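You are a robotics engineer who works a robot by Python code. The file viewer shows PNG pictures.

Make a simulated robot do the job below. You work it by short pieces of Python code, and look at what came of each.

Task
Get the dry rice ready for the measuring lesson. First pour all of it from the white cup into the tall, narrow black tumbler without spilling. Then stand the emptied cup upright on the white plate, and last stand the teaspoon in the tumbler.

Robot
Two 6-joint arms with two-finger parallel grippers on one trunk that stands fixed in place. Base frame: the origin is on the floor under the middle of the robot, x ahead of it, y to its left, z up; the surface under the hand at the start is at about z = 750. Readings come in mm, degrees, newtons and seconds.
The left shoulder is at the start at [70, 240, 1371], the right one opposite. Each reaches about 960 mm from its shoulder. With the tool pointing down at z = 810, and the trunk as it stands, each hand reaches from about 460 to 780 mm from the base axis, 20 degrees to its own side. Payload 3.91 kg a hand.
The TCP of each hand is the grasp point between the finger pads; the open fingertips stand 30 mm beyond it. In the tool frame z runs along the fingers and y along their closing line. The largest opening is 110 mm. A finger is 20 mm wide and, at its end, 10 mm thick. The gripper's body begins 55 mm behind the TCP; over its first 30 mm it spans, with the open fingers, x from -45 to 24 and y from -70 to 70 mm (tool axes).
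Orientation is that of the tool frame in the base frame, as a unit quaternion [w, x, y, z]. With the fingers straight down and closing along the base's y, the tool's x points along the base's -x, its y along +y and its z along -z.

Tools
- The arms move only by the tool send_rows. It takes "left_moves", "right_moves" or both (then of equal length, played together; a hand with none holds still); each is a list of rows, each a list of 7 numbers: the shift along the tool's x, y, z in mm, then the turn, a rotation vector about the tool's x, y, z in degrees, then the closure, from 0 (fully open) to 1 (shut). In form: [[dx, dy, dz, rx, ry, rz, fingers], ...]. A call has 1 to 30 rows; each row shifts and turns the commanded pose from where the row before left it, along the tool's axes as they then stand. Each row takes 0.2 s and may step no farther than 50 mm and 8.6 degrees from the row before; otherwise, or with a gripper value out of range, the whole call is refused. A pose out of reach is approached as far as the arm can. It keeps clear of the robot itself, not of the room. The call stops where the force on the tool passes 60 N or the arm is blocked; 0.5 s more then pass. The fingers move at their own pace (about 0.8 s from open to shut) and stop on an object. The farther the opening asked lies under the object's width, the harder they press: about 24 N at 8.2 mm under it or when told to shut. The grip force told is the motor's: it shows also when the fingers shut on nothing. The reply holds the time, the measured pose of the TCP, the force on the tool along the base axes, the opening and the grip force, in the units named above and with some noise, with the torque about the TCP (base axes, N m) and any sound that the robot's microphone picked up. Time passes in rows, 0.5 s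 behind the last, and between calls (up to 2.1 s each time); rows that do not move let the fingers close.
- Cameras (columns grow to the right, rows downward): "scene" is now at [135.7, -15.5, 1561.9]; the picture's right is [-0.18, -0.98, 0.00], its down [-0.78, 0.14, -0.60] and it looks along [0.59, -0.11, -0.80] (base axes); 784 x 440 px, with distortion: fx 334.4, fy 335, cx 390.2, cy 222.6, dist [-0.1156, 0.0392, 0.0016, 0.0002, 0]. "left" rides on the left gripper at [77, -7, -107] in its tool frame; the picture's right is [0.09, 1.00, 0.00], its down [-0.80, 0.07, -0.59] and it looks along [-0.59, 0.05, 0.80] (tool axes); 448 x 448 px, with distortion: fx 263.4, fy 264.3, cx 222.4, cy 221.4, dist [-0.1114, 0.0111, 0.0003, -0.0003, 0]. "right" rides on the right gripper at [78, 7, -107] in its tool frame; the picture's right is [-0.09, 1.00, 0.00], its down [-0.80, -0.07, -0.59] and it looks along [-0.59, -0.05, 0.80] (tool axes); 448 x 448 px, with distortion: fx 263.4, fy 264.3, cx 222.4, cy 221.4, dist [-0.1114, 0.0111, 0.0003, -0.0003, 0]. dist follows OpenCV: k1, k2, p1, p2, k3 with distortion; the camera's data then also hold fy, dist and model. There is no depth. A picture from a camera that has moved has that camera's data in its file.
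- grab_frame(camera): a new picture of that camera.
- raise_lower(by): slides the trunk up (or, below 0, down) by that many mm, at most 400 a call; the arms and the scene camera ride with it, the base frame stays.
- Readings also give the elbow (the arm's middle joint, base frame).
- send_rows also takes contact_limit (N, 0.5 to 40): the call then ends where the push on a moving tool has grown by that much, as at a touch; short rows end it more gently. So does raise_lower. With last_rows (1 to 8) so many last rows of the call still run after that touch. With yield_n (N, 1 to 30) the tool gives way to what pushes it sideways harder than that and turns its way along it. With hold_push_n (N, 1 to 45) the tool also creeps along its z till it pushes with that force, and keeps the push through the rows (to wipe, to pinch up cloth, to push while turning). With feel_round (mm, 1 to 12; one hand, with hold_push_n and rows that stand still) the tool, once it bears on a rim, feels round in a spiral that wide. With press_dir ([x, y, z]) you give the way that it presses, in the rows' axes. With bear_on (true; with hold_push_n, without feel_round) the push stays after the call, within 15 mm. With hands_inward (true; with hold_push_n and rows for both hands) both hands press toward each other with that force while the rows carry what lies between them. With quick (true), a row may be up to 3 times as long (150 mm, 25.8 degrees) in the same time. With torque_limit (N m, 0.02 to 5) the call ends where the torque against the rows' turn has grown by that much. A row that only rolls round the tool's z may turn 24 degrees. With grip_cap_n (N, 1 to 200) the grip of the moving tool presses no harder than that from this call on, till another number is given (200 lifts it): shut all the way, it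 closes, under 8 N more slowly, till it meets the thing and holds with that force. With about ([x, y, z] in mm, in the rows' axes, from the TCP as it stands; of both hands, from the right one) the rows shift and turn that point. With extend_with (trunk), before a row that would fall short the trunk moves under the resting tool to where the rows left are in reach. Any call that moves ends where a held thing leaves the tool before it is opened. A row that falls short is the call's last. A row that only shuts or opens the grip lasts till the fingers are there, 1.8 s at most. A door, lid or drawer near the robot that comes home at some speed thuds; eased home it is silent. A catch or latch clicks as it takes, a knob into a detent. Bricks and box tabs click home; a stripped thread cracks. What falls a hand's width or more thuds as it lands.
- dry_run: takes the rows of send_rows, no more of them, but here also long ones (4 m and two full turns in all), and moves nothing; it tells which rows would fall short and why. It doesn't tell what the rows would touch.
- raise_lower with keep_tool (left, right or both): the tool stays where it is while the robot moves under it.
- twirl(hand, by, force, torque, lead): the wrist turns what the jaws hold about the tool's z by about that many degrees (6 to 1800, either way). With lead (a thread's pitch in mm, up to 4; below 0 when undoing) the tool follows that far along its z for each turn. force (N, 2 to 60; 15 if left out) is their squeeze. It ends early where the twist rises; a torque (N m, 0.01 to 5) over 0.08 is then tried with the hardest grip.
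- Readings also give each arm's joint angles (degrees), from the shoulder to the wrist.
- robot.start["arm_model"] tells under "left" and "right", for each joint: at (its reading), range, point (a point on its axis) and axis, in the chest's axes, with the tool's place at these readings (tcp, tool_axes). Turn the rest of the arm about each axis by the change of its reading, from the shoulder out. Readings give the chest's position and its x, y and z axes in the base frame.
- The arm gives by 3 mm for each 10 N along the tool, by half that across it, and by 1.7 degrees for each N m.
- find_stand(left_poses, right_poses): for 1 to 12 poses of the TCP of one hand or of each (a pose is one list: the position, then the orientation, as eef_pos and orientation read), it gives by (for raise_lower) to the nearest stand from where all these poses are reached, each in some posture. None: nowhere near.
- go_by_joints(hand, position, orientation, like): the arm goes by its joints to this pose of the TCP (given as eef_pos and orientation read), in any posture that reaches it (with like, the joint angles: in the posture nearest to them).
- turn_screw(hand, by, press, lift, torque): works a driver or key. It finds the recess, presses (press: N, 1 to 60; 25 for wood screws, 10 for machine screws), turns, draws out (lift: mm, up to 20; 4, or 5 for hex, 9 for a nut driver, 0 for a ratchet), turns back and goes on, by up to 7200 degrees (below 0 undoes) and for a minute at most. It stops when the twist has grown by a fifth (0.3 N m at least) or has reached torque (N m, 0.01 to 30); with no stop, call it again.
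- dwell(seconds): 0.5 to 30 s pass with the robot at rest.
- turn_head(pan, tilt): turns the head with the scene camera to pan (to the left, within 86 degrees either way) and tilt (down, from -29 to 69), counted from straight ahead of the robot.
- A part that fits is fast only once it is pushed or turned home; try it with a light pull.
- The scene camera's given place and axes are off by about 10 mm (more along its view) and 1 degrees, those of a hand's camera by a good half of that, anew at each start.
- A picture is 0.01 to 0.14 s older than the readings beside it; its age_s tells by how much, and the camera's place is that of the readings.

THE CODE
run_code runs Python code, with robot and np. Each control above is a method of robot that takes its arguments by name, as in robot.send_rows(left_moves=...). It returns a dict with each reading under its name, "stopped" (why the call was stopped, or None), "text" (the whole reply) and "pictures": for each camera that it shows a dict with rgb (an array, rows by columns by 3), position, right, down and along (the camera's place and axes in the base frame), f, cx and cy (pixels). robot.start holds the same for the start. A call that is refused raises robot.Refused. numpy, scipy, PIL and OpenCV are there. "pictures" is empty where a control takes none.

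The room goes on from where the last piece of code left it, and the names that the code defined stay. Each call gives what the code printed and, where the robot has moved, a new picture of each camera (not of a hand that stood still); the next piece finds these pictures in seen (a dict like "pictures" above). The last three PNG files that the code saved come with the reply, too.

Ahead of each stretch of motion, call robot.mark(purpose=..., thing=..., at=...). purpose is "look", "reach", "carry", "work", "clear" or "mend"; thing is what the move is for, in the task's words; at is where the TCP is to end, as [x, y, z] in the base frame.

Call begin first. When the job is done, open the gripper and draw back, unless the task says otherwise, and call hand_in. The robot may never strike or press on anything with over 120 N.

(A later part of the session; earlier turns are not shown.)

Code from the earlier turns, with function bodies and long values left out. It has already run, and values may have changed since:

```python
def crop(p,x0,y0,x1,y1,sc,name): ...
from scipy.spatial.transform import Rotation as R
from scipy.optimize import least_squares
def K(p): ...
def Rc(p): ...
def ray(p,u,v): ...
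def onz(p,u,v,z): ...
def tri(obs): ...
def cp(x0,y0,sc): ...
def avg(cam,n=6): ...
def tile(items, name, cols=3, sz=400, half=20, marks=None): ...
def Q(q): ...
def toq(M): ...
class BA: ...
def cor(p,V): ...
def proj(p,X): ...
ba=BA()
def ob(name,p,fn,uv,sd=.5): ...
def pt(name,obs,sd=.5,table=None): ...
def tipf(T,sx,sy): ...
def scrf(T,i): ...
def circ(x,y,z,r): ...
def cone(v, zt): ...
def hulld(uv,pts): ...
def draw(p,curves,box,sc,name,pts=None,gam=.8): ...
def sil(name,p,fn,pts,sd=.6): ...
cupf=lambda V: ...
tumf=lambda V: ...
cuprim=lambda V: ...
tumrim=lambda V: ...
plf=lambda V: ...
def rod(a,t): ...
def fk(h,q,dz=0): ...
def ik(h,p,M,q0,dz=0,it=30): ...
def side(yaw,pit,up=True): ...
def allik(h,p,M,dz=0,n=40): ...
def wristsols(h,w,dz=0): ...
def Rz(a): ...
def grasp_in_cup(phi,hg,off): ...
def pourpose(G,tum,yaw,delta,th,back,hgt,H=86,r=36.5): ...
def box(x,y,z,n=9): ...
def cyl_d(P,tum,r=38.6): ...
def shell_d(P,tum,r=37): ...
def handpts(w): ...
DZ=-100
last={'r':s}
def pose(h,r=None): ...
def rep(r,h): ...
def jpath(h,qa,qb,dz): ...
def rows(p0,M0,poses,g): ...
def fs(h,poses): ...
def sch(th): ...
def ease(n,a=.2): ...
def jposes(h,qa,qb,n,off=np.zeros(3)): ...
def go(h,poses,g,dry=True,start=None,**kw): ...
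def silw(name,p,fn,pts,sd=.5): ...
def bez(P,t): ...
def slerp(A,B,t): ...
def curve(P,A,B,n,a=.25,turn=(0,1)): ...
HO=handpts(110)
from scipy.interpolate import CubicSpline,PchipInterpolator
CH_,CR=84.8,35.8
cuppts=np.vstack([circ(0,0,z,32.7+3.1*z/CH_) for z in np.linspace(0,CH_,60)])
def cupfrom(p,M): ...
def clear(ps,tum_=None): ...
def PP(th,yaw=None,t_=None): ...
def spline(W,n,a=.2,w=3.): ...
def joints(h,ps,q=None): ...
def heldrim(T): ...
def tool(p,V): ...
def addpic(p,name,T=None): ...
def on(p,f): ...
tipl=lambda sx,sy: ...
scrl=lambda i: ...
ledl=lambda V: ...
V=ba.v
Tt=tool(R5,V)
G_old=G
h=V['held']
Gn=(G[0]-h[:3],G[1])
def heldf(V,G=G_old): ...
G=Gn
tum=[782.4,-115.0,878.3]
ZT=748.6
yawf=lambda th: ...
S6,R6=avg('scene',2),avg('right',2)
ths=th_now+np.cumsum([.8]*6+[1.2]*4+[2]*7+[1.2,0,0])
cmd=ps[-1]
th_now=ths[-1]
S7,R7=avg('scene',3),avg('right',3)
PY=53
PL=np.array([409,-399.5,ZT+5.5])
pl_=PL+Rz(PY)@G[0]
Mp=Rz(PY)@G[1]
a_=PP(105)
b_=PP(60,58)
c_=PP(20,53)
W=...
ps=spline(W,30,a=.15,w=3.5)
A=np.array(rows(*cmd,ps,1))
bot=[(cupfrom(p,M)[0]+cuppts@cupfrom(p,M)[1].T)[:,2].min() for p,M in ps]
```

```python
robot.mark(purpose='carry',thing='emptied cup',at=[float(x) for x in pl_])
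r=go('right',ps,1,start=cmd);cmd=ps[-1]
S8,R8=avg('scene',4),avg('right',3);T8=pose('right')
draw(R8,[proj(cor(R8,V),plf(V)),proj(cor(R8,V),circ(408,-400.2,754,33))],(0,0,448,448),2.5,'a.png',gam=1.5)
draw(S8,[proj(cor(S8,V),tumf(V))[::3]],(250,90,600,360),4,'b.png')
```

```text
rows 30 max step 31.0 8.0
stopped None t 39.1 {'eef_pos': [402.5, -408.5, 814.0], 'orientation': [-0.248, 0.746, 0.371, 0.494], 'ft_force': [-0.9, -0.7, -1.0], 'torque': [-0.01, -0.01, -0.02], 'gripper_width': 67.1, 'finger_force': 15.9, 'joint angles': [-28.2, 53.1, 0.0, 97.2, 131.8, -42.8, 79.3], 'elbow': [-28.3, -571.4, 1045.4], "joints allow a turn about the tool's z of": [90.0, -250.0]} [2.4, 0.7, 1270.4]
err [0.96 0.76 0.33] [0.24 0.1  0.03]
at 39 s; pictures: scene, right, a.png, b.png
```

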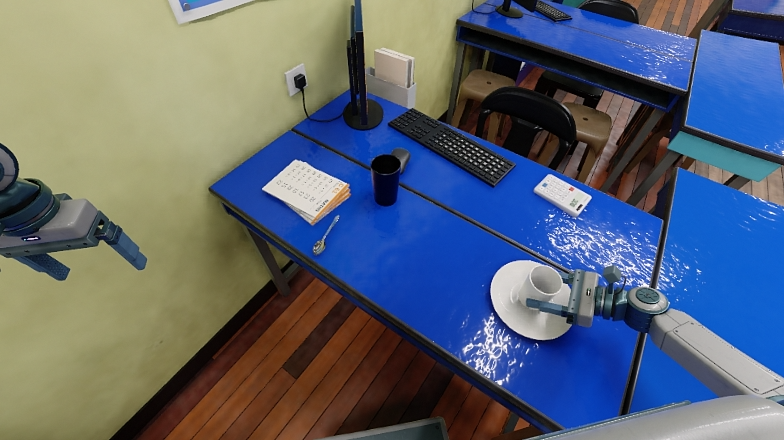

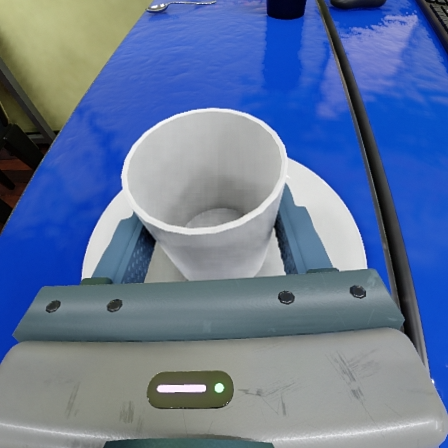

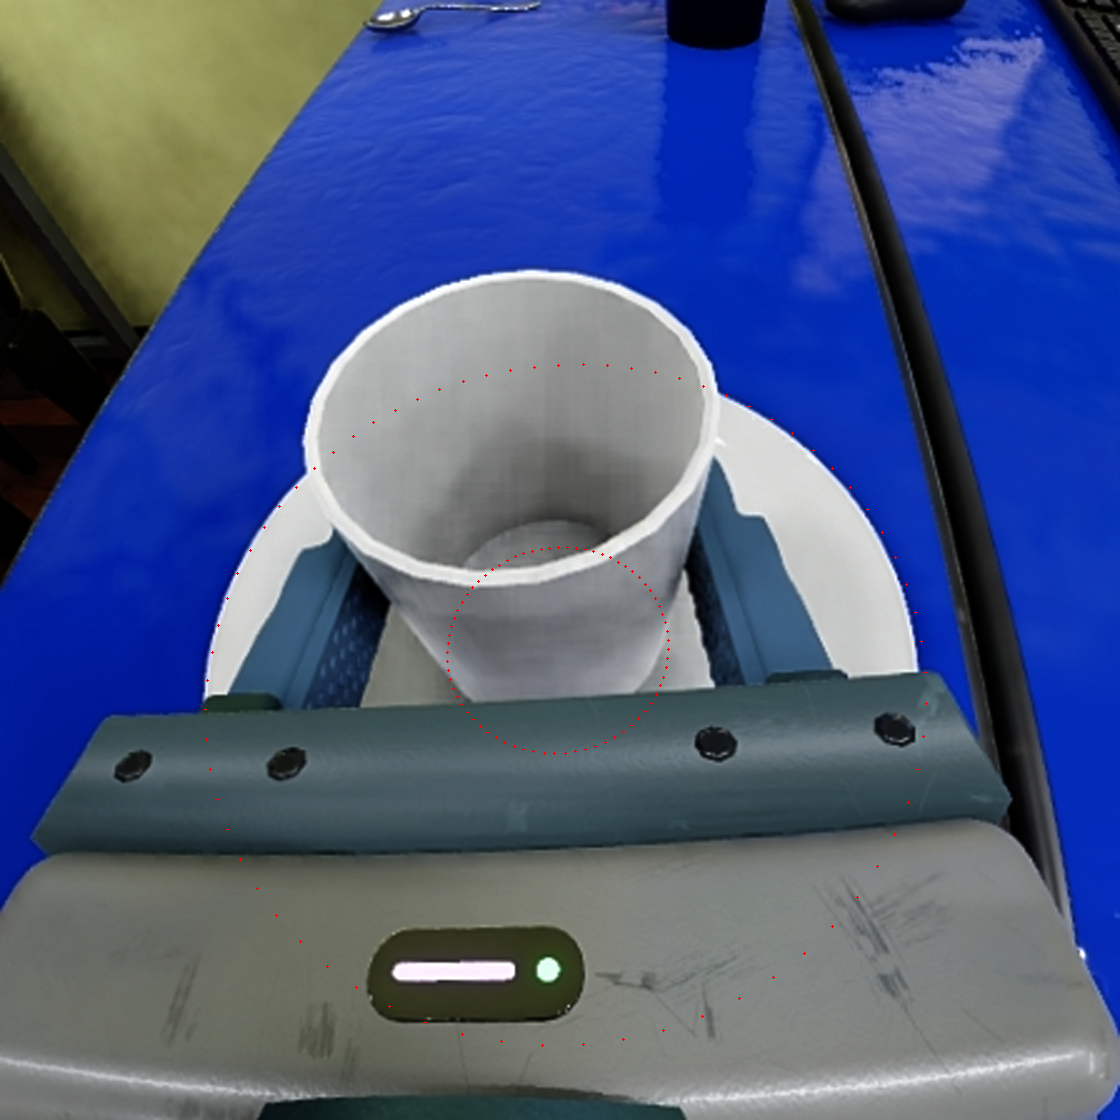

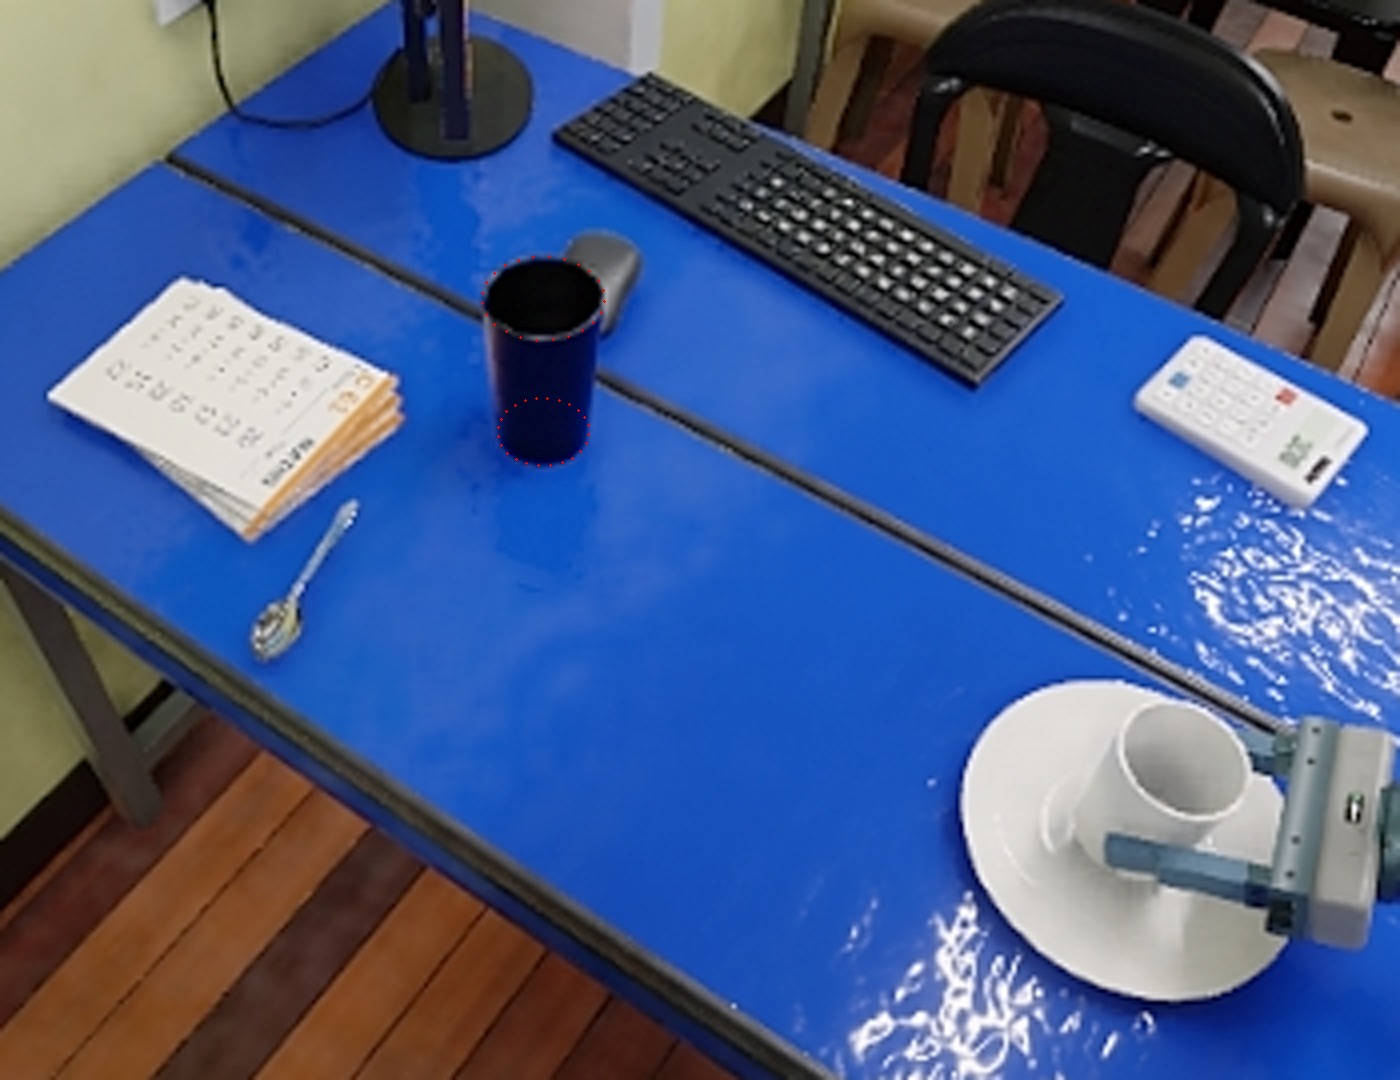

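```python
zs=np.cumsum([3,3,2,1.5,1.5,1.5,1.5,1.5,1.5,1.5,1.5,1.5])
ps=[(cmd[0]+np.array([-1,-.7,0])*min(1,z/6)-[0,0,z],cmd[1]) for z in zs]
r=go('right',ps,1,start=cmd,contact_limit=3)
```

```text
rows 12 max step 3.1 0.0
stopped stopped in row 9 (right hand): the force on the tool changed by as much as was asked; the commanded pose now lies on the row's line, as far along as the tool got t 41.3 {'eef_pos': [401.6, -408.0, 802.3], 'orientation': [-0.248, 0.745, 0.372, 0.495], 'ft_force': [0.3, 1.1, 1.7], 'torque': [0.01, -0.06, 0.03], 'gripper_width': 67.1, 'finger_force': 15.6, 'joint angles': [-27.0, 51.0, 0.0, 95.3, 130.1, -44.4, 78.9], 'elbow': [-29.1, -558.5, 1030.7], "joints allow a turn about the tool's z of": [90.0, -250.0]} [2.3, 1.0, 1270.4]
{'stopped in row 9 (right hand)': "the force on the tool changed by as much as was asked; the commanded pose now lies on the row's line, as far along as the tool got"}
err [ 1.06  1.96 10.13] [ 0.25 -0.07  0.13]
at 41 s; pictures: scene, right
```

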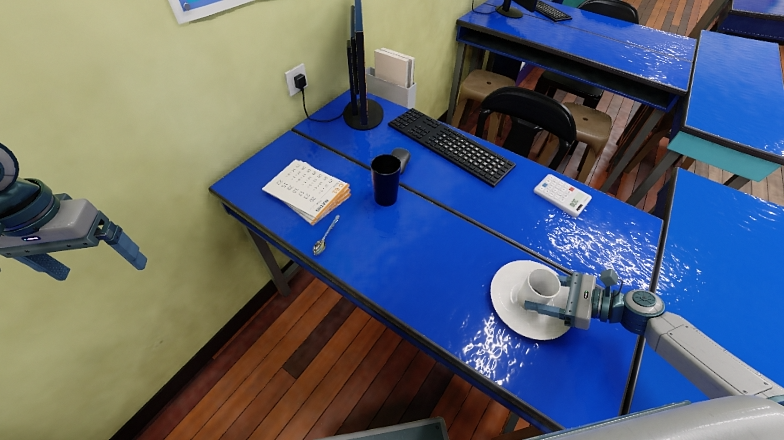

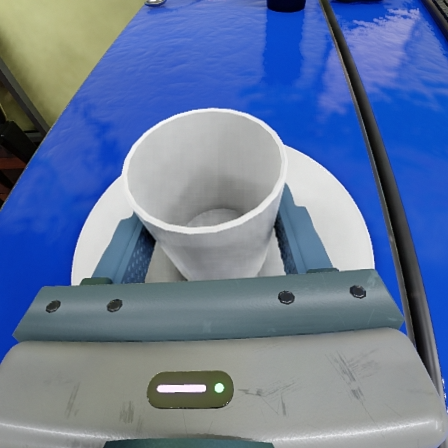

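```python
for k in('sp_end','sp_neck','sp_tip','bk2','bk3'): print(k,V[k])
p0,M0=pose('right')
for end,ye,pe in[([440,-530,900],53,23),([470,-520,900],53,20),([420,-520,880],60,30)]:
    W=[(p0,M0),(p0-45*M0[:,2],M0),(p0-85*M0[:,2]+[8,-6,10],side(55,24)),(np.array(end),side(ye,pe))]
    ps=spline(W,14);J=joints('right',ps);print(end,J.max(0).round(),J.min(0).round(),J[-1].round(),np.min([[cyl_d(p+v@M.T,[408.5,-399.5,842],36) for v in HO.values()] for p,M in ps],0))
    print(robot.dry_run(right_moves=rows(p0,M0,ps,0))['text'])
pL,ML=pose('left');qL=np.array(last['r']['left_joint angles']);offL=pL-fk('left',qL,DZ)[0]
u=V['sp_end']-V['sp_tip'];SY=np.degrees(np.arctan2(u[1],u[0]));u=Rz(SY)[:,0];print(SY)
gp=np.r_[(V['sp_end']-17*u)[:2],ZT+30.7];Ms=side(SY,90,False)
qs_,e=ik('left',gp+[0,0,60],Ms,[49,-17,0,33,-11,-84,-14],DZ);print(qs_,e,ik('left',gp,Ms,qs_,DZ))
P,dev,sink=jpath('left',qL,qs_,DZ);print(P[::2].round(),dev,sink)
for yaw,pit,o in[(-45,15,30),(-55,15,30),(-65,15,30),(-75,15,30),(-65,0,0)]:
    Me=side(yaw,pit,False);pe=np.array(tum)+Rz(yaw)[:,0]*o+[0,0,16]-27*Me[:,2];Mh=side(yaw,0,False);ph=np.array(tum)+[0,0,145]-24*Mh[:,2]
    full=jposes('left',qL,qs_,14,offL)+[(gp,Ms),(gp+[0,0,60],Ms),(gp+[0,0,200],side(-35,40,False)),(ph,Mh),(pe,Me)]
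    print(yaw,pit,joints('left',full)[-2:].round().tolist(),robot.dry_run(left_moves=rows(pL,ML,full,0))['text'])
```

```text
sp_end [737.91  25.58 750.56]
sp_neck [653.15  69.14 762.93]
sp_tip [613.41  91.36 761.84]
bk2 [713.72  98.24 749.15]
bk3 [806.43 -18.11 755.38]
[440, -530, 900] [-27.  79.   0.  96. 164. -43.  79.  50.] [-46.  52.   0.  87. 131. -50.  50.   0.] [-30.  74.   0.  87. 159. -50.  69.   0.] [22.27 18.17 63.38]
right hand would fall short: row 7, 8 (row 7: joint 4 at its end (1 is at the shoulder); short by 13.0 mm and 0.0 degrees; another posture of the arm reaches the last pose; with extend_with the robot looks for a place from which the rows are in reach)
[470, -520, 900] [-18.  77.   0.  96. 164. -43.  78.  37.] [-45.  52.   0.  84. 131. -54.  51.   0.] [-18.  65.   0.  84. 146. -54.  78.   0.] [22.78 18.12 63.83]
right hand would fall short: row 6, 7 (row 6: joint 4 at its end (1 is at the shoulder); short by 6.0 mm and 0.0 degrees; another posture of the arm reaches the last pose; with extend_with the robot looks for a place from which the rows are in reach)
[420, -520, 880] [-27.  78.   0.  96. 164. -43.  79.  21.] [-44.  51.   0.  88. 131. -53.  53.   0.] [-29.  73.   0.  88. 147. -53.  74.   0.] [21.56 18.25 62.74]
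right hand would fall short: row 8 (row 8: joint 4 at its end (1 is at the shoulder); short by 14.0 mm and 1.0 degrees; another posture of the arm reaches the last pose; with extend_with the robot looks for a place from which the rows are in reach)
-27.849925493399027
[ 47.83 -17.56   0.    44.89 -11.72 -94.   -15.43] 0.0011934418355248485 (array([ 49.04, -16.49,   0.  ,  33.29, -10.79, -83.64, -13.99]), np.float64(0.0016354226830042895))
[[ 447.  377. 1074.]
 [ 501.  457. 1105.]
 [ 531.  544. 1116.]
 [ 544.  624. 1095.]
 [ 552.  677. 1039.]
 [ 568.  685.  956.]
 [ 600.  638.  867.]
 [ 645.  535.  796.]
 [ 692.  387.  763.]
 [ 723.  212.  779.]
 [ 723.   34.  839.]] 366.2732712349244 75.94650953225232
-45 15 [[-66.0, 147.0, 0.0, 114.0, 164.0, 115.0, 16.0, 633.0], [-66.0, 147.0, 0.0, 111.0, 164.0, 115.0, 9.0, 703.0]] left hand would fall short: row 17, 18, 19 (row 17: the arm would meet the robot's body; short by 92.0 mm and 33.0 degrees; the last pose is in reach with the trunk moved by 100.0 mm; with extend_with the robot looks for a place from which the rows are in reach)
-55 15 [[-66.0, 147.0, 0.0, 113.0, 161.0, 115.0, 8.0, 634.0], [-66.0, 147.0, 0.0, 111.0, 164.0, 115.0, 4.0, 714.0]] left hand would fall short: row 17, 18, 19 (row 17: the arm would meet the robot's body; short by 92.0 mm and 33.0 degrees; the last pose is in reach with the trunk moved by 50.0 mm; with extend_with the robot looks for a place from which the rows are in reach)
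-65 15 [[-66.0, 147.0, 0.0, 103.0, 140.0, 104.0, 3.0, 570.0], [-66.0, 147.0, 0.0, 100.0, 141.0, 95.0, 0.0, 636.0]] left hand would fall short: row 17, 18, 19 (row 17: the arm would meet the robot's body; short by 92.0 mm and 33.0 degrees; another posture of the arm reaches the last pose; with extend_with the robot looks for a place from which the rows are in reach)
-75 15 [[-66.0, 147.0, 0.0, 94.0, 124.0, 97.0, 8.0, 538.0], [-66.0, 147.0, 0.0, 92.0, 126.0, 87.0, 3.0, 605.0]] left hand would fall short: row 17, 18 (row 17: the arm would meet the robot's body; short by 92.0 mm and 33.0 degrees; another posture of the arm reaches the last pose; with extend_with the robot looks for a place from which the rows are in reach)
-65 0 [[-66.0, 147.0, 0.0, 103.0, 140.0, 104.0, 3.0, 570.0], [-66.0, 147.0, 0.0, 98.0, 137.0, 113.0, -4.0, 643.0]] left hand would fall short: row 17, 18, 19 (row 17: the arm would meet the robot's body; short by 92.0 mm and 33.0 degrees; another posture of the arm reaches the last pose; with extend_with the robot looks for a place from which the rows are in reach)
at 41 s; pictures: scene
```

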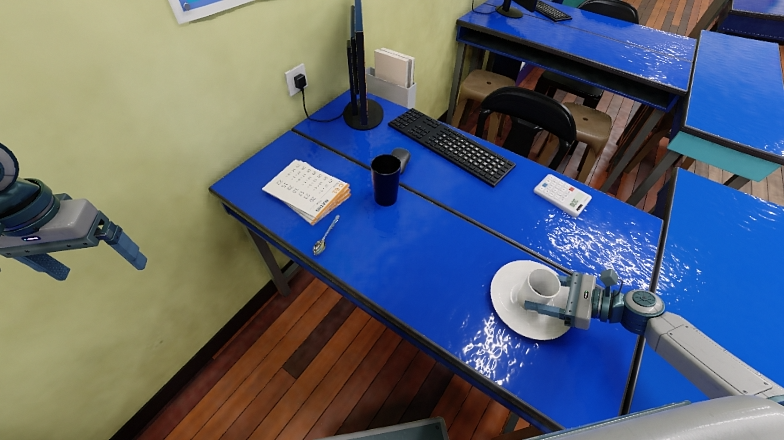

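```python
# right retreat candidates
for dirz,y1,end,ye,pe in[(.15,58,[430,-520,860],58,22),(.2,60,[420,-520,860],60,22),(.1,56,[440,-520,860],55,20)]:
    hd=Rz(PY)[:,0]
    W=[(p0,M0),(p0-40*hd+[2,-1,40*dirz],side((53+y1)/2,23)),(p0-75*hd+[14,-10,75*dirz+8],side(y1,23)),(np.array(end),side(ye,pe))]
    ps=spline(W,14);J=joints('right',ps);print(end,J.max(0).round(),J.min(0).round(),np.min([[cyl_d(p+v@M.T,[408.5,-399.5,842],36) for v in HO.values()] for p,M in ps],0))
    print(robot.dry_run(right_moves=rows(p0,M0,ps,0))['text'])
# left: arm joints by spline, wrist solved for a wanted orientation
def wristfor(h,q,M):
    q=np.array(q,float)
    def f(x):
        q[4:]=x;return R.from_matrix(fk(h,q,DZ)[1].T@M).as_rotvec()
    q[4:]=least_squares(f,q[4:].copy()).x;return q
def leftpath(n,goal,Mgoal):
    qe,e=ik('left',goal,Mgoal,[49,-17,0,33,-11,-84,-14],DZ)
    K_=np.array([qL[[0,1,3]],[-18,90,122],[-3,35,116],[18,-2,92],qe[[0,1,3]]]);uu=[0,.24,.47,.72,1]
    f=CubicSpline(uu,K_,bc_type='natural');q=qL.copy();out=[];qs=[]
    for t in ease(n,.15):
        q[[0,1,3]]=f(t);M=slerp(ML,Mgoal,t);q=wristfor('left',q,M);out.append((fk('left',q,DZ)[0]+offL*max(0,1-t/.2),M));qs.append(q.copy())
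    return out,np.array(qs)
lp,lq=leftpath(16,gp+[0,0,60],Ms);print(np.c_[[p for p,M in lp],lq].round())
for y1,y2,pit,o in[(-72,-60,15,27),(-78,-64,15,27),(-66,-66,15,27),(-72,-66,10,18)]:
    Me=side(y2,pit,False);pe=np.array(tum)+Rz(y2)[:,0]*o+[0,0,16]-27*Me[:,2];Mh=side(y1,pit,False);ph=np.array(tum)+Rz(y1)[:,0]*o+[0,0,136]-27*Mh[:,2]
    rest=[(gp,Ms),(gp+[0,0,50],Ms)]+[(bez([gp+[0,0,50],gp+[30,-40,170],ph],t),slerp(Ms,Mh,t)) for t in(.2,.4,.6,.8,1)]+[((ph+pe)/2,slerp(Mh,Me,.5)),(pe,Me)]
    print(y1,y2,pit,joints('left',rest,lq[-1])[:,[0,1,3,5,7]].round().tolist(),robot.dry_run(left_moves=rows(pL,ML,lp+rest,0))['text'])
```

```text
[430, -520, 860] [-21.  64.   0.  95. 149. -45.  79.   0.] [-33.  51.   0.  82. 130. -60.  65.   0.] [21.23 18.23 61.84]
every row is in reach
[420, -520, 860] [-22.  64.   0.  95. 148. -45.  79.   0.] [-32.  51.   0.  82. 130. -62.  65.   0.] [21.02 17.94 61.81]
every row is in reach
[440, -520, 860] [-20.  64.   0.  95. 151. -45.  79.   0.] [-33.  51.   0.  81. 130. -58.  64.   0.] [21.47 18.33 61.87]
every row is in reach
[[ 444.  395. 1069.  -29.  138.    0.  123.  115.  -41.   34.]
 [ 429.  426. 1055.  -26.  126.    0.  123.  105.  -49.   34.]
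 [ 409.  456. 1028.  -23.  111.    0.  123.   94.  -60.   32.]
 [ 392.  473.  990.  -19.   95.    0.  122.   83.  -71.   28.]
 [ 382.  473.  945.  -15.   78.    0.  121.   72.  -83.   23.]
 [ 382.  453.  899.  -11.   60.    0.  120.   59.  -95.   16.]
 [ 395.  418.  859.   -6.   44.    0.  118.   45. -104.    8.]
 [ 422.  375.  831.   -1.   29.    0.  114.   31. -110.   -2.]
 [ 459.  328.  814.    5.   17.    0.  109.   18. -113.  -10.]
 [ 504.  280.  804.   11.    7.    0.  102.    7. -113.  -16.]
 [ 553.  231.  802.   17.   -1.    0.   93.   -1. -110.  -20.]
 [ 602.  182.  805.   24.   -7.    0.   83.   -7. -107.  -21.]
 [ 649.  133.  812.   31.  -11.    0.   72.  -10. -103.  -20.]
 [ 689.   86.  823.   39.  -15.    0.   59.  -11.  -99.  -18.]
 [ 714.   50.  834.   45.  -17.    0.   49.  -12.  -96.  -16.]
 [ 723.   34.  839.   48.  -18.    0.   45.  -12.  -94.  -15.]]
-72 -60 15 [[49.0, -16.0, 33.0, -84.0, 0.0], [48.0, -17.0, 43.0, -92.0, 0.0], [44.0, -17.0, 57.0, -91.0, 0.0], [42.0, -16.0, 64.0, -87.0, 0.0], [42.0, -16.0, 65.0, -80.0, 0.0], [44.0, -16.0, 62.0, -73.0, 0.0], [48.0, -16.0, 52.0, -66.0, 0.0], [44.0, -16.0, 50.0, -58.0, 0.0], [41.0, -17.0, 45.0, -49.0, 0.0]] every row is in reach
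-78 -64 15 [[49.0, -16.0, 33.0, -84.0, 0.0], [48.0, -17.0, 43.0, -92.0, 0.0], [44.0, -17.0, 57.0, -91.0, 0.0], [43.0, -16.0, 62.0, -87.0, 0.0], [44.0, -15.0, 63.0, -82.0, 0.0], [46.0, -15.0, 58.0, -76.0, 0.0], [52.0, -15.0, 45.0, -71.0, 0.0], [47.0, -15.0, 45.0, -62.0, 0.0], [43.0, -16.0, 41.0, -52.0, 0.0]] every row is in reach
-66 -66 15 [[49.0, -16.0, 33.0, -84.0, 0.0], [48.0, -17.0, 43.0, -92.0, 0.0], [44.0, -17.0, 58.0, -91.0, 0.0], [42.0, -17.0, 65.0, -86.0, 0.0], [41.0, -17.0, 67.0, -79.0, 0.0], [42.0, -17.0, 65.0, -70.0, 0.0], [45.0, -17.0, 57.0, -62.0, 0.0], [44.0, -16.0, 50.0, -58.0, 0.0], [45.0, -15.0, 39.0, -54.0, 0.0]] every row is in reach
-72 -66 10 [[49.0, -16.0, 33.0, -84.0, 0.0], [48.0, -17.0, 43.0, -92.0, 0.0], [43.0, -17.0, 58.0, -90.0, 0.0], [42.0, -16.0, 65.0, -85.0, 0.0], [41.0, -15.0, 66.0, -78.0, 0.0], [42.0, -15.0, 63.0, -71.0, 0.0], [46.0, -15.0, 52.0, -65.0, 0.0], [44.0, -15.0, 47.0, -60.0, 0.0], [43.0, -14.0, 39.0, -54.0, 0.0]] every row is in reach
at 41 s; pictures: scene
```

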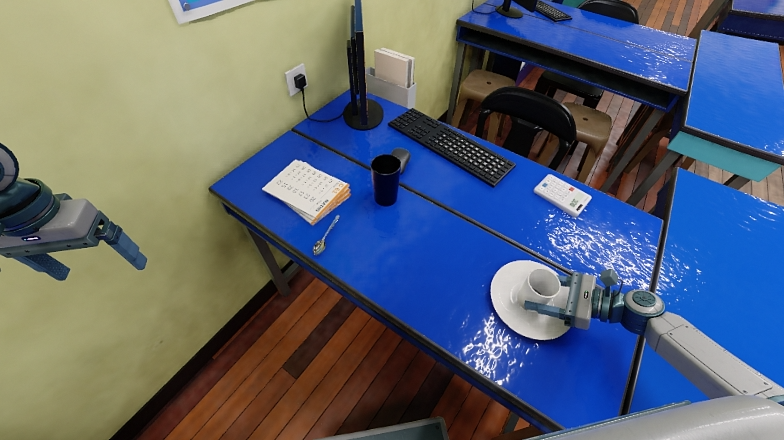

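```python
p0,M0=pose('right');hd=Rz(PY)[:,0]
W=[(p0,M0),(p0-40*hd+[2,-1,8],side(55,23)),(p0-78*hd+[12,-9,22],side(57,23)),(np.array([385,-530,850]),side(59,22))]
ps=[(p0,M0)]+spline(W,10)
print(joints('right',ps).max(0).round(),np.min([[cyl_d(p+v@M.T,[408.5,-399.5,842],36) for v in HO.values()] for p,M in ps],0),[cyl_d(ps[-1][0]+v@ps[-1][1].T,[408.5,-399.5,842],36) for v in HO.values()])
robot.mark(purpose='clear',thing='emptied cup',at=[385,-530,850])
r=go('right',ps,0)
S9,R9=avg('scene',4),avg('right',3);T9=pose('right')
draw(S9,[proj(cor(S9,V),plf(V))],(470,230,640,370),7,'a.png',gam=1.3)
```

```text
[-26.  67.   0.  95. 155. -45.  80.   0.] [16.94 18.57 58.69] [np.float64(139.56981802068952), np.float64(57.061773843910935), np.float64(178.13287920667415)]
rows 11 max step 17.0 0.8
stopped None t 44.5 {'eef_pos': [383.7, -532.0, 848.3], 'orientation': [-0.275, 0.722, 0.408, 0.487], 'ft_force': [-0.1, -0.2, -0.2], 'torque': [0.05, 0.01, 0.0], 'gripper_width': 110.3, 'finger_force': 0.1, 'joint angles': [-32.4, 68.2, 0.0, 82.7, 155.9, -59.5, 61.5], 'elbow': [5.5, -622.0, 1131.6], "joints allow a turn about the tool's z of": [110.0, -230.0]} [2.4, 0.4, 1270.4]
err [-1.3 -2.  -1.7] [-0.02 -0.01 -0.07]
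at 44 s; pictures: scene, right, a.png
```

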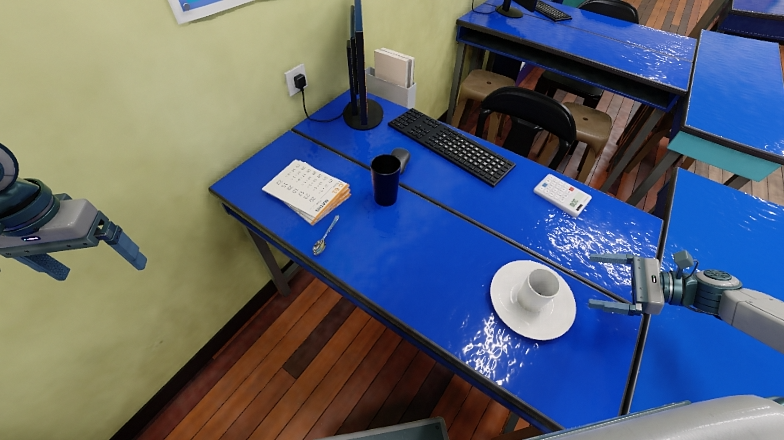

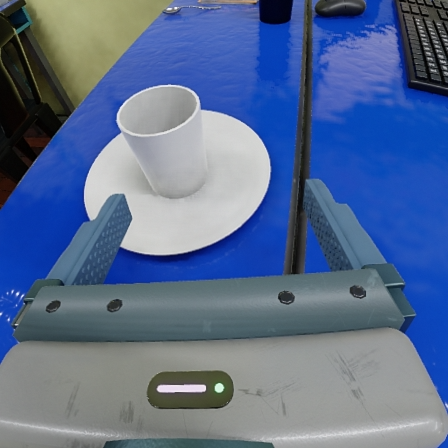

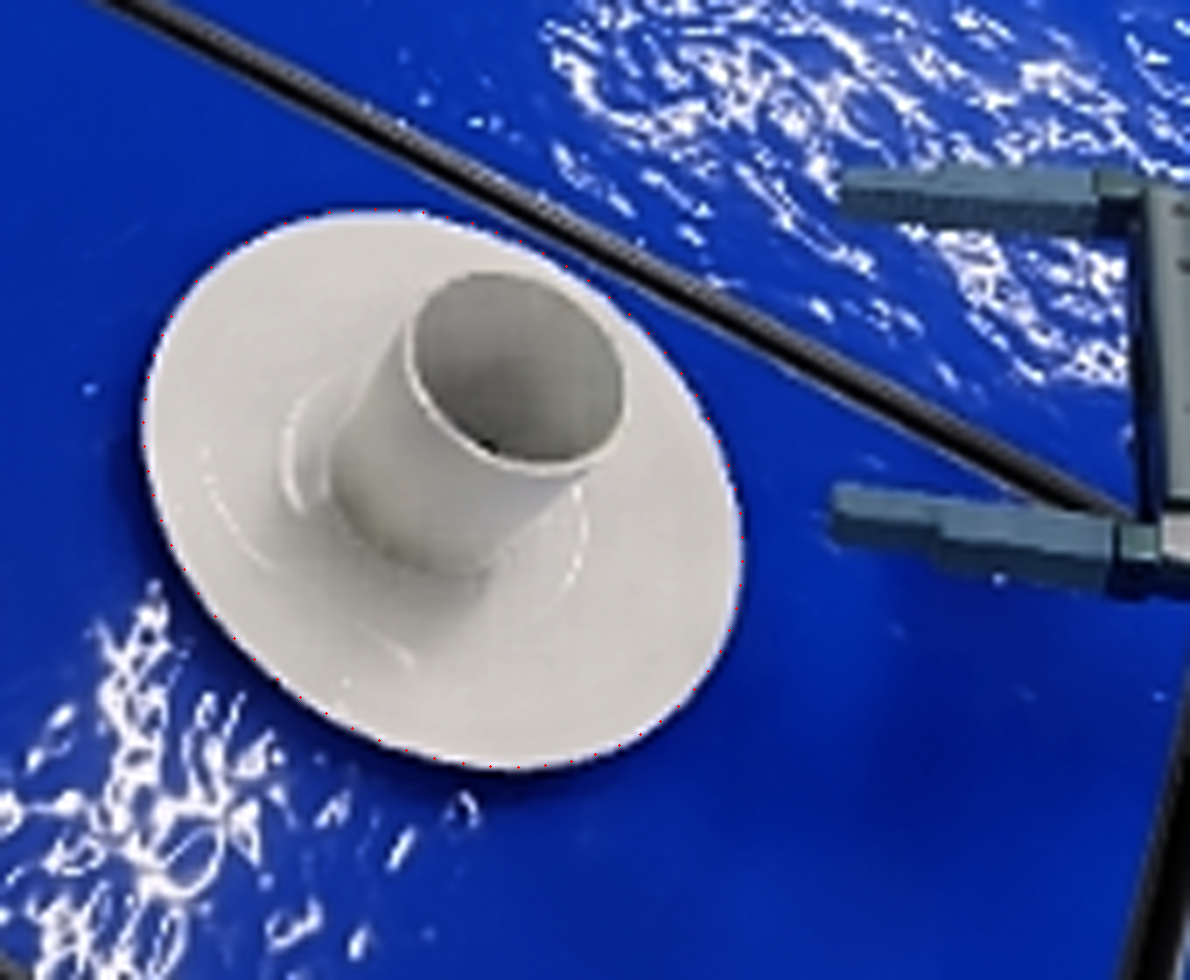

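```python
pL,ML=pose('left');qL=np.array(last['r']['left_joint angles']);offL=pL-fk('left',qL,DZ)[0]
def leftpath(n,goal,Mgoal):
    qe,e=ik('left',goal,Mgoal,[49,-17,0,33,-11,-84,-14],DZ)
    K_=np.array([qL[[0,1,3]],[-13,90,118],[7,36,107],[26,1,85],qe[[0,1,3]]]);uu=[0,.24,.47,.70,1]
    f=CubicSpline(uu,K_,bc_type='natural');q=qL.copy();out=[];qs=[]
    for t in ease(n,.15):
        q[[0,1,3]]=f(t);M=slerp(ML,Mgoal,t);q=wristfor('left',q,M);out.append((fk('left',q,DZ)[0]+offL*max(0,1-t/.2),M));qs.append(q.copy())
    return out,np.array(qs)
lp,lq=leftpath(25,gp+[0,0,42],Ms);print(np.c_[[p for p,M in lp],lq].round()[::2])
assert min(p[2] for p,M in lp)>815 and lq[:,5].min()>-114
robot.mark(purpose='reach',thing='teaspoon',at=[float(x) for x in gp])
GO=1-27/110
r=go('left',lp,np.interp(np.arange(25),[8,16],[0,GO]));cmd=lp[-1]
S10,L10=avg('scene',3),avg('left',4);T10=pose('left')
draw(L10,[proj(cor(L10,V),[V[k] for k in('bk2','bk3','sp_end','sp_tip','sp_neck')])],(0,0,448,448),2.5,'a.png',gam=.9)
```

```text
[[ 449.  387. 1073.  -29.  140.    0.  123.  118.  -39.   33.]
 [ 436.  428. 1068.  -25.  127.    0.  122.  108.  -50.   32.]
 [ 417.  474. 1042.  -19.  108.    0.  120.   95.  -65.   27.]
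 [ 407.  500.  995.  -12.   87.    0.  118.   82.  -81.   21.]
 [ 416.  493.  936.   -4.   65.    0.  114.   65.  -96.   12.]
 [ 449.  453.  883.    4.   44.    0.  109.   47. -107.    2.]
 [ 499.  391.  850.   12.   26.    0.  103.   28. -113.   -8.]
 [ 556.  319.  835.   19.   12.    0.   95.   12. -114.  -16.]
 [ 611.  245.  832.   26.    1.    0.   85.    1. -111.  -20.]
 [ 658.  176.  831.   33.   -7.    0.   73.   -6. -106.  -20.]
 [ 694.  112.  828.   39.  -12.    0.   60.   -9. -100.  -18.]
 [ 716.   58.  823.   45.  -16.    0.   48.  -11.  -94.  -16.]
 [ 723.   34.  821.   48.  -17.    0.   42.  -11.  -91.  -15.]]
Traceback (most recent call last):
  File "code43", line 11, in <module>
    assert min(p[2] for p,M in lp)>815 and lq[:,5].min()>-114
           ^^^^^^^^^^^^^^^^^^^^^^^^^^^^^^^^^^^^^^^^^^^^^^^^^^
AssertionError
at 44 s; pictures: none, as the robot has not moved
```

```python
def leftpath(n,goal,Mgoal):
    qe,e=ik('left',goal,Mgoal,[49,-17,0,33,-11,-84,-14],DZ)
    K_=np.array([qL[[0,1,3]],[-13,90,118],[7,36,107],[26,1,85],qe[[0,1,3]]]);uu=[0,.24,.47,.70,1]
    f=CubicSpline(uu,K_,bc_type='natural');q=qL.copy();out=[];qs=[]
    for t in ease(n,.15):
        q[[0,1,3]]=f(t);M=rod([0,1,0],-10*np.sin(np.pi*t))@slerp(ML,Mgoal,t);q=wristfor('left',q,M);out.append((fk('left',q,DZ)[0]+offL*max(0,1-t/.2),M));qs.append(q.copy())
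    return out,np.array(qs)
lp,lq=leftpath(25,gp+[0,0,42],Ms);print(np.c_[[p for p,M in lp],lq].round()[::3])
assert min(p[2] for p,M in lp)>815 and lq[:,5].min()>-110
robot.mark(purpose='reach',thing='teaspoon',at=[float(x) for x in gp])
GO=1-27/110
r=go('left',lp,np.interp(np.arange(25),[8,16],[0,GO]));cmd=lp[-1]
S10,L10=avg('scene',3),avg('left',4);T10=pose('left')
draw(L10,[proj(cor(L10,V),[V[k] for k in('bk2','bk3','sp_end','sp_tip','sp_neck')])],(0,0,448,448),2.5,'a.png',gam=.9)
```

```text
[[ 450.  387. 1073.  -29.  140.    0.  123.  117.  -39.   34.]
 [ 438.  453. 1058.  -22.  117.    0.  121.   99.  -54.   31.]
 [ 430.  500.  997.  -12.   87.    0.  118.   78.  -75.   22.]
 [ 460.  477.  910.   -0.   54.    0.  112.   53.  -93.    7.]
 [ 532.  391.  852.   12.   26.    0.  103.   27. -103.   -9.]
 [ 613.  282.  835.   23.    6.    0.   90.    6. -104.  -18.]
 [ 678.  176.  832.   33.   -7.    0.   73.   -6. -100.  -20.]
 [ 715.   82.  826.   43.  -14.    0.   53.  -11.  -95.  -17.]
 [ 723.   34.  821.   48.  -17.    0.   42.  -11.  -91.  -15.]]
rows 25 max step 46.0 1.8
stopped None t 50.9 {'eef_pos': [720.9, 34.5, 821.2], 'orientation': [0.0, 0.241, 0.97, 0.0], 'ft_force': [-0.7, -0.2, -0.2], 'torque': [0.02, 0.01, 0.01], 'gripper_width': 26.7, 'finger_force': 0.2, 'joint angles': [46.4, -17.5, 0.0, 45.1, -12.0, -92.8, -15.6], 'elbow': [371.5, 117.7, 1015.0], "joints allow a turn about the tool's z of": [150.0, -180.0]} [3.2, -2.8, 1271.6]
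err [-1.87  0.91 -0.14] [ 0.    0.   -0.06]
at 51 s; pictures: scene, left, a.png
```

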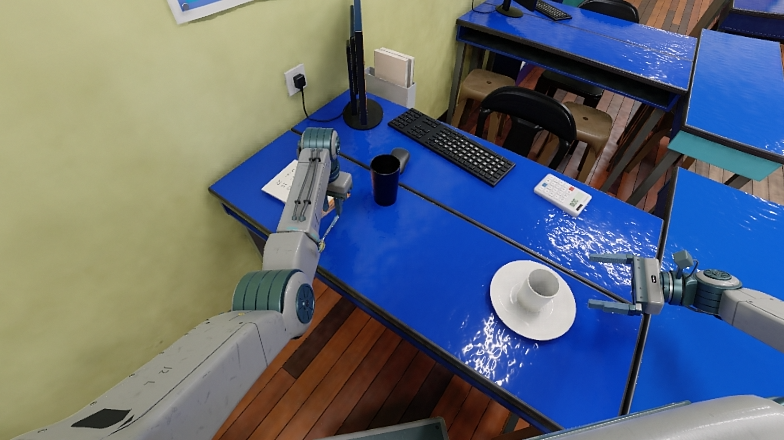

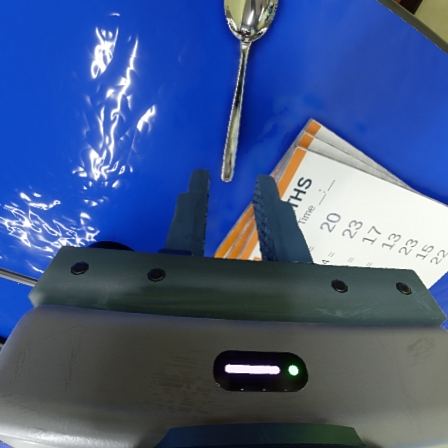

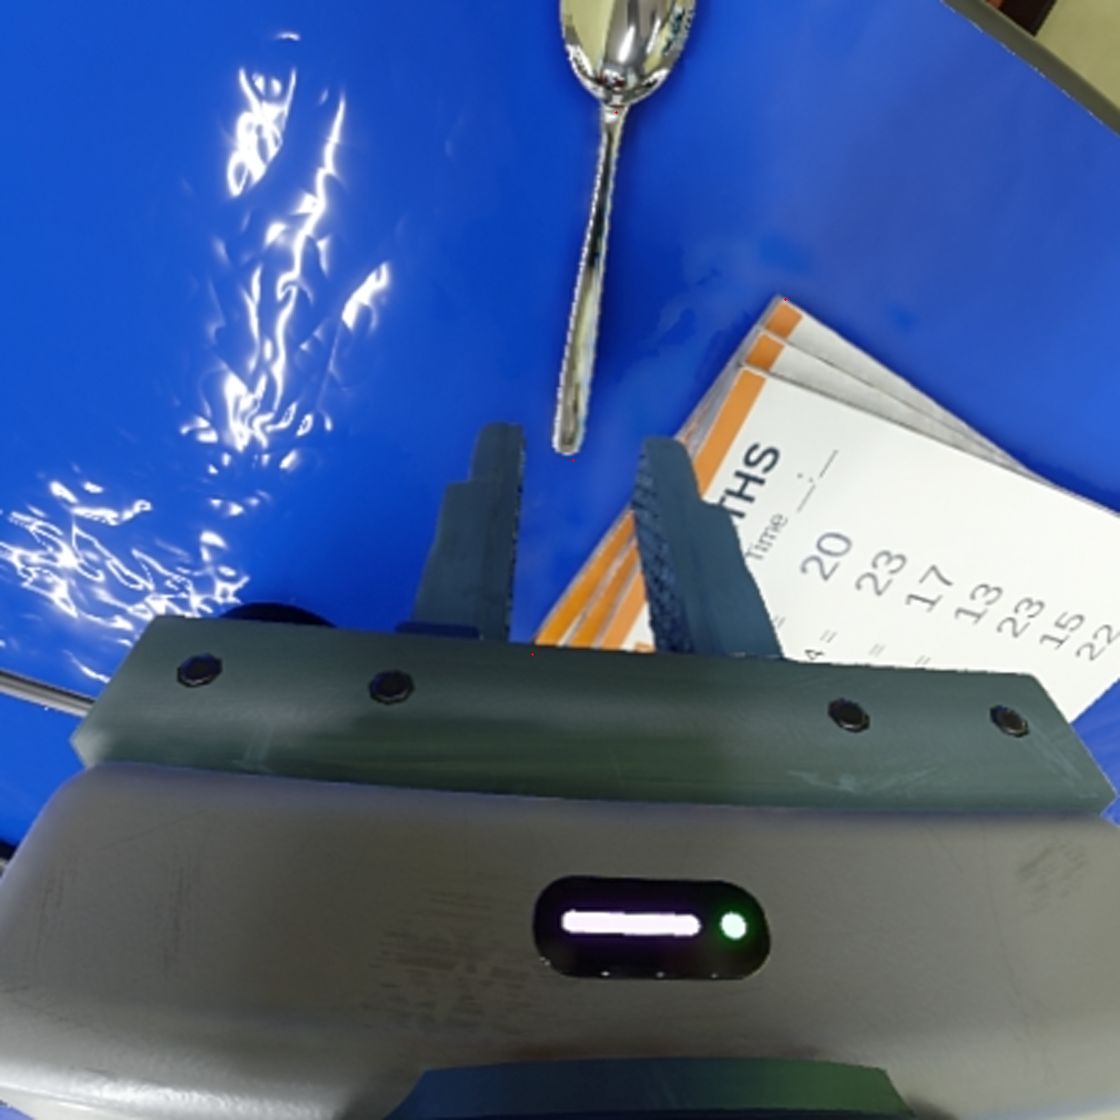

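```python
addpic(L10,'L10',T10);l=cp(0,0,2.5)
pt('sp_end',[(L10,l(567,455))],.7);pt('sp_neck',[(L10,l(615,112))],1.5);pt('bk2',[(L10,l(778,295))],1.0)
ba.solve(False);V=ba.v
Tt=tool(L10,V);print(Tt[0],V['zt'],ba.sd['zt'],V['j_L10'])
loc=lambda X:(np.array(X)-Tt[0])@Tt[1]
for k in('sp_end','sp_neck','sp_tip','bk2','bk3'): print(k,V[k],loc(V[k]))
Lc=cor(L10,V)
for xy in[(554,425),(586,430),(566,345),(596,350)]: print(loc(onz(Lc,*l(*xy),752)))
for xy in[(675,437),(720,375),(630,500)]: print('book',loc(onz(Lc,*l(*xy),749)))
```

```text
cost 52.55774436990302
[719.82  34.15 822.37] [748.76] [1.14] [ 0.91  0.43  0.01 -0.02  0.02  0.  ]
sp_end [736.82  24.93 751.07] [-19.31  -0.49  71.31]
sp_neck [653.65  69.4  762.57] [75.    0.03 59.77]
sp_tip [613.12  91.14 761.98] [120.99   0.32  60.34]
bk2 [712.83  97.22 749.85] [35.67 52.22 72.71]
bk3 [806.04 -18.33 755.56] [-100.72   -6.39   66.83]
[-8.83 -5.66 70.35]
[-9.54  4.11 70.39]
[15.95 -4.61 70.35]
[15.35  3.94 70.38]
book [-10.55  32.16  73.5 ]
book [10.73 41.51 73.53]
book [-34.59  21.87  73.47]
at 51 s; pictures: none, as the robot has not moved
```

```python
p0,M0=Tt[0],Ms
tgt=p0+M0@np.array([-3,-.6,37]);ps=[(p0+(tgt-p0)*e,M0) for e in ease(4,.3)]
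r=go('left',ps,GO,start=(p0,M0))
r=robot.send_rows(left_moves=[[0,0,1.2,0,0,0,GO]]*9+[[0,0,-.7,0,0,0,GO]],contact_limit=2.5,last_rows=1);rep(r,'left')
L11=avg('left',3);draw(L11,[],(150,100,330,280),6,'a.png',gam=.7)
```

```text
rows 4 max step 11.8 0.0
stopped None t 52.2 {'eef_pos': [723.9, 30.5, 786.6], 'orientation': [-0.001, 0.241, 0.97, 0.001], 'ft_force': [-0.4, 0.6, 0.5], 'torque': [0.02, 0.0, -0.02], 'gripper_width': 26.7, 'finger_force': 0.1, 'joint angles': [48.0, -16.9, 0.0, 36.6, -11.3, -85.9, -14.3], 'elbow': [376.2, 121.8, 1023.1], "joints allow a turn about the tool's z of": [150.0, -180.0]} [3.3, -2.9, 1271.6]
err [ 1.71 -1.72  1.23] [ 0.14  0.08 -0.06]
stopped None t 54.7 {'eef_pos': [723.8, 32.9, 781.3], 'orientation': [0.0, 0.241, 0.97, 0.0], 'ft_force': [0.3, 0.0, -0.9], 'torque': [0.0, -0.01, -0.01], 'gripper_width': 26.7, 'finger_force': 0.0, 'joint angles': [47.9, -16.7, 0.0, 35.9, -11.2, -85.1, -14.3], 'elbow': [374.0, 122.3, 1023.1], "joints allow a turn about the tool's z of": [150.0, -180.0]} [3.5, -2.8, 1271.5]
{'a touch in row 8; it went on from row 10': ''}
at 55 s; pictures: scene, left, a.png
```

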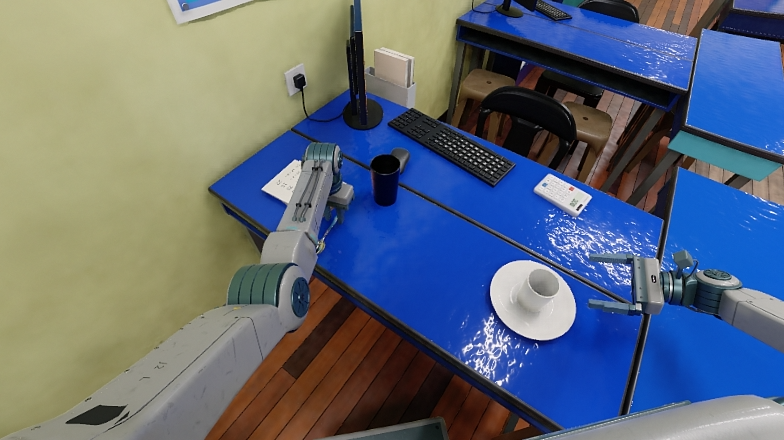

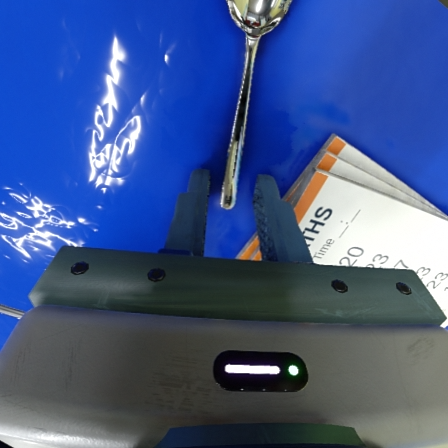

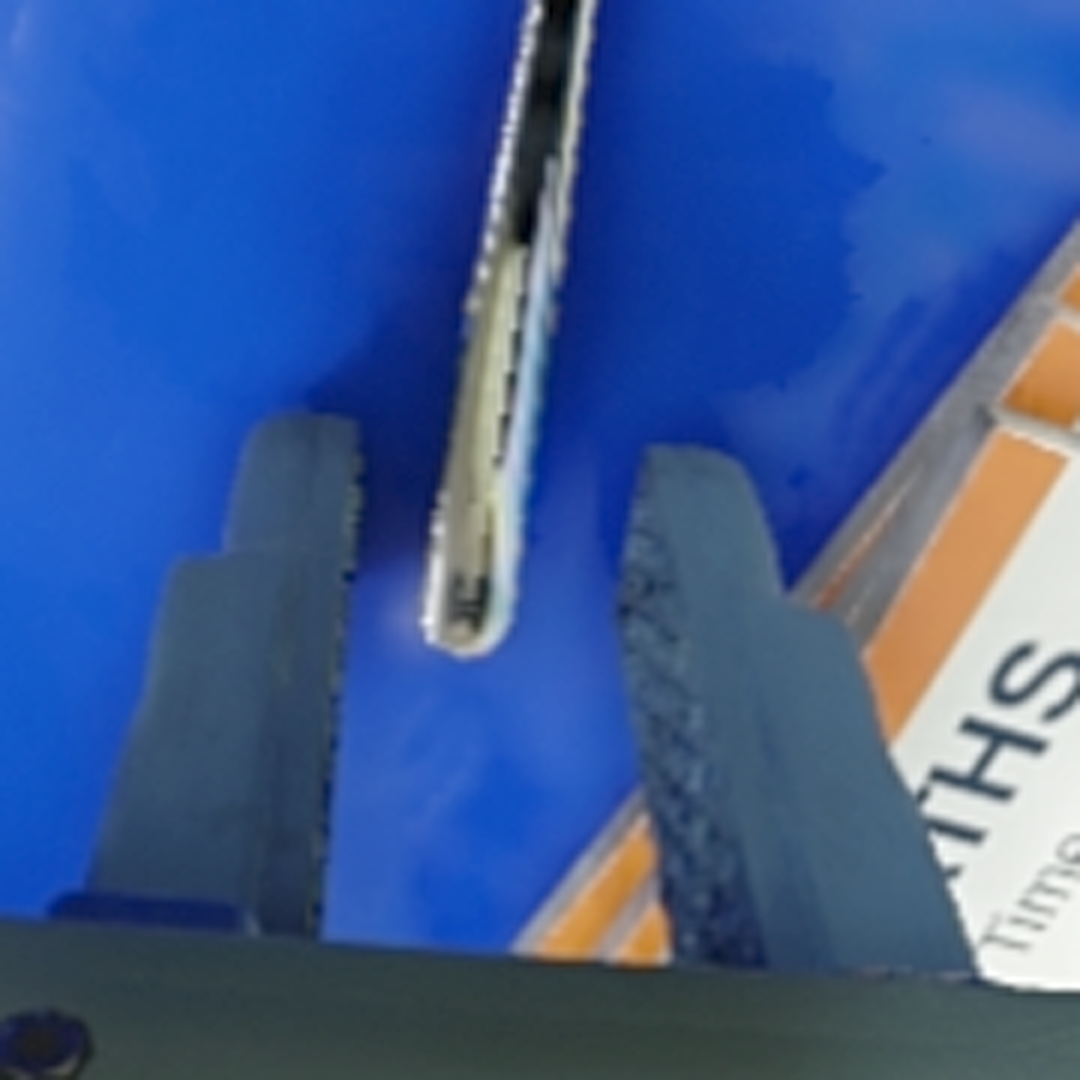

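```python
r=robot.send_rows(left_moves=[[0,0,0,0,0,0,1]]);rep(r,'left')
L12=avg('left',3);T12=pose('left');draw(L12,[],(150,0,330,280),4,'a.png',gam=.7)
```

```text
stopped None t 55.7 {'eef_pos': [724.1, 32.6, 781.6], 'orientation': [-0.001, 0.241, 0.97, -0.002], 'ft_force': [-0.8, 0.2, 0.9], 'mean force': [0.14, -0.09, 0.48], 'torque': [-0.01, 0.03, 0.04], 'gripper_width': 8.0, 'finger_force': 24.1, 'joint angles': [48.2, -16.6, 0.0, 35.5, -10.8, -85.0, -14.4], 'elbow': [377.7, 124.4, 1023.1], "joints allow a turn about the tool's z of": [150.0, -180.0]} [3.1, -2.8, 1271.6]
at 56 s; pictures: scene, left, a.png
```

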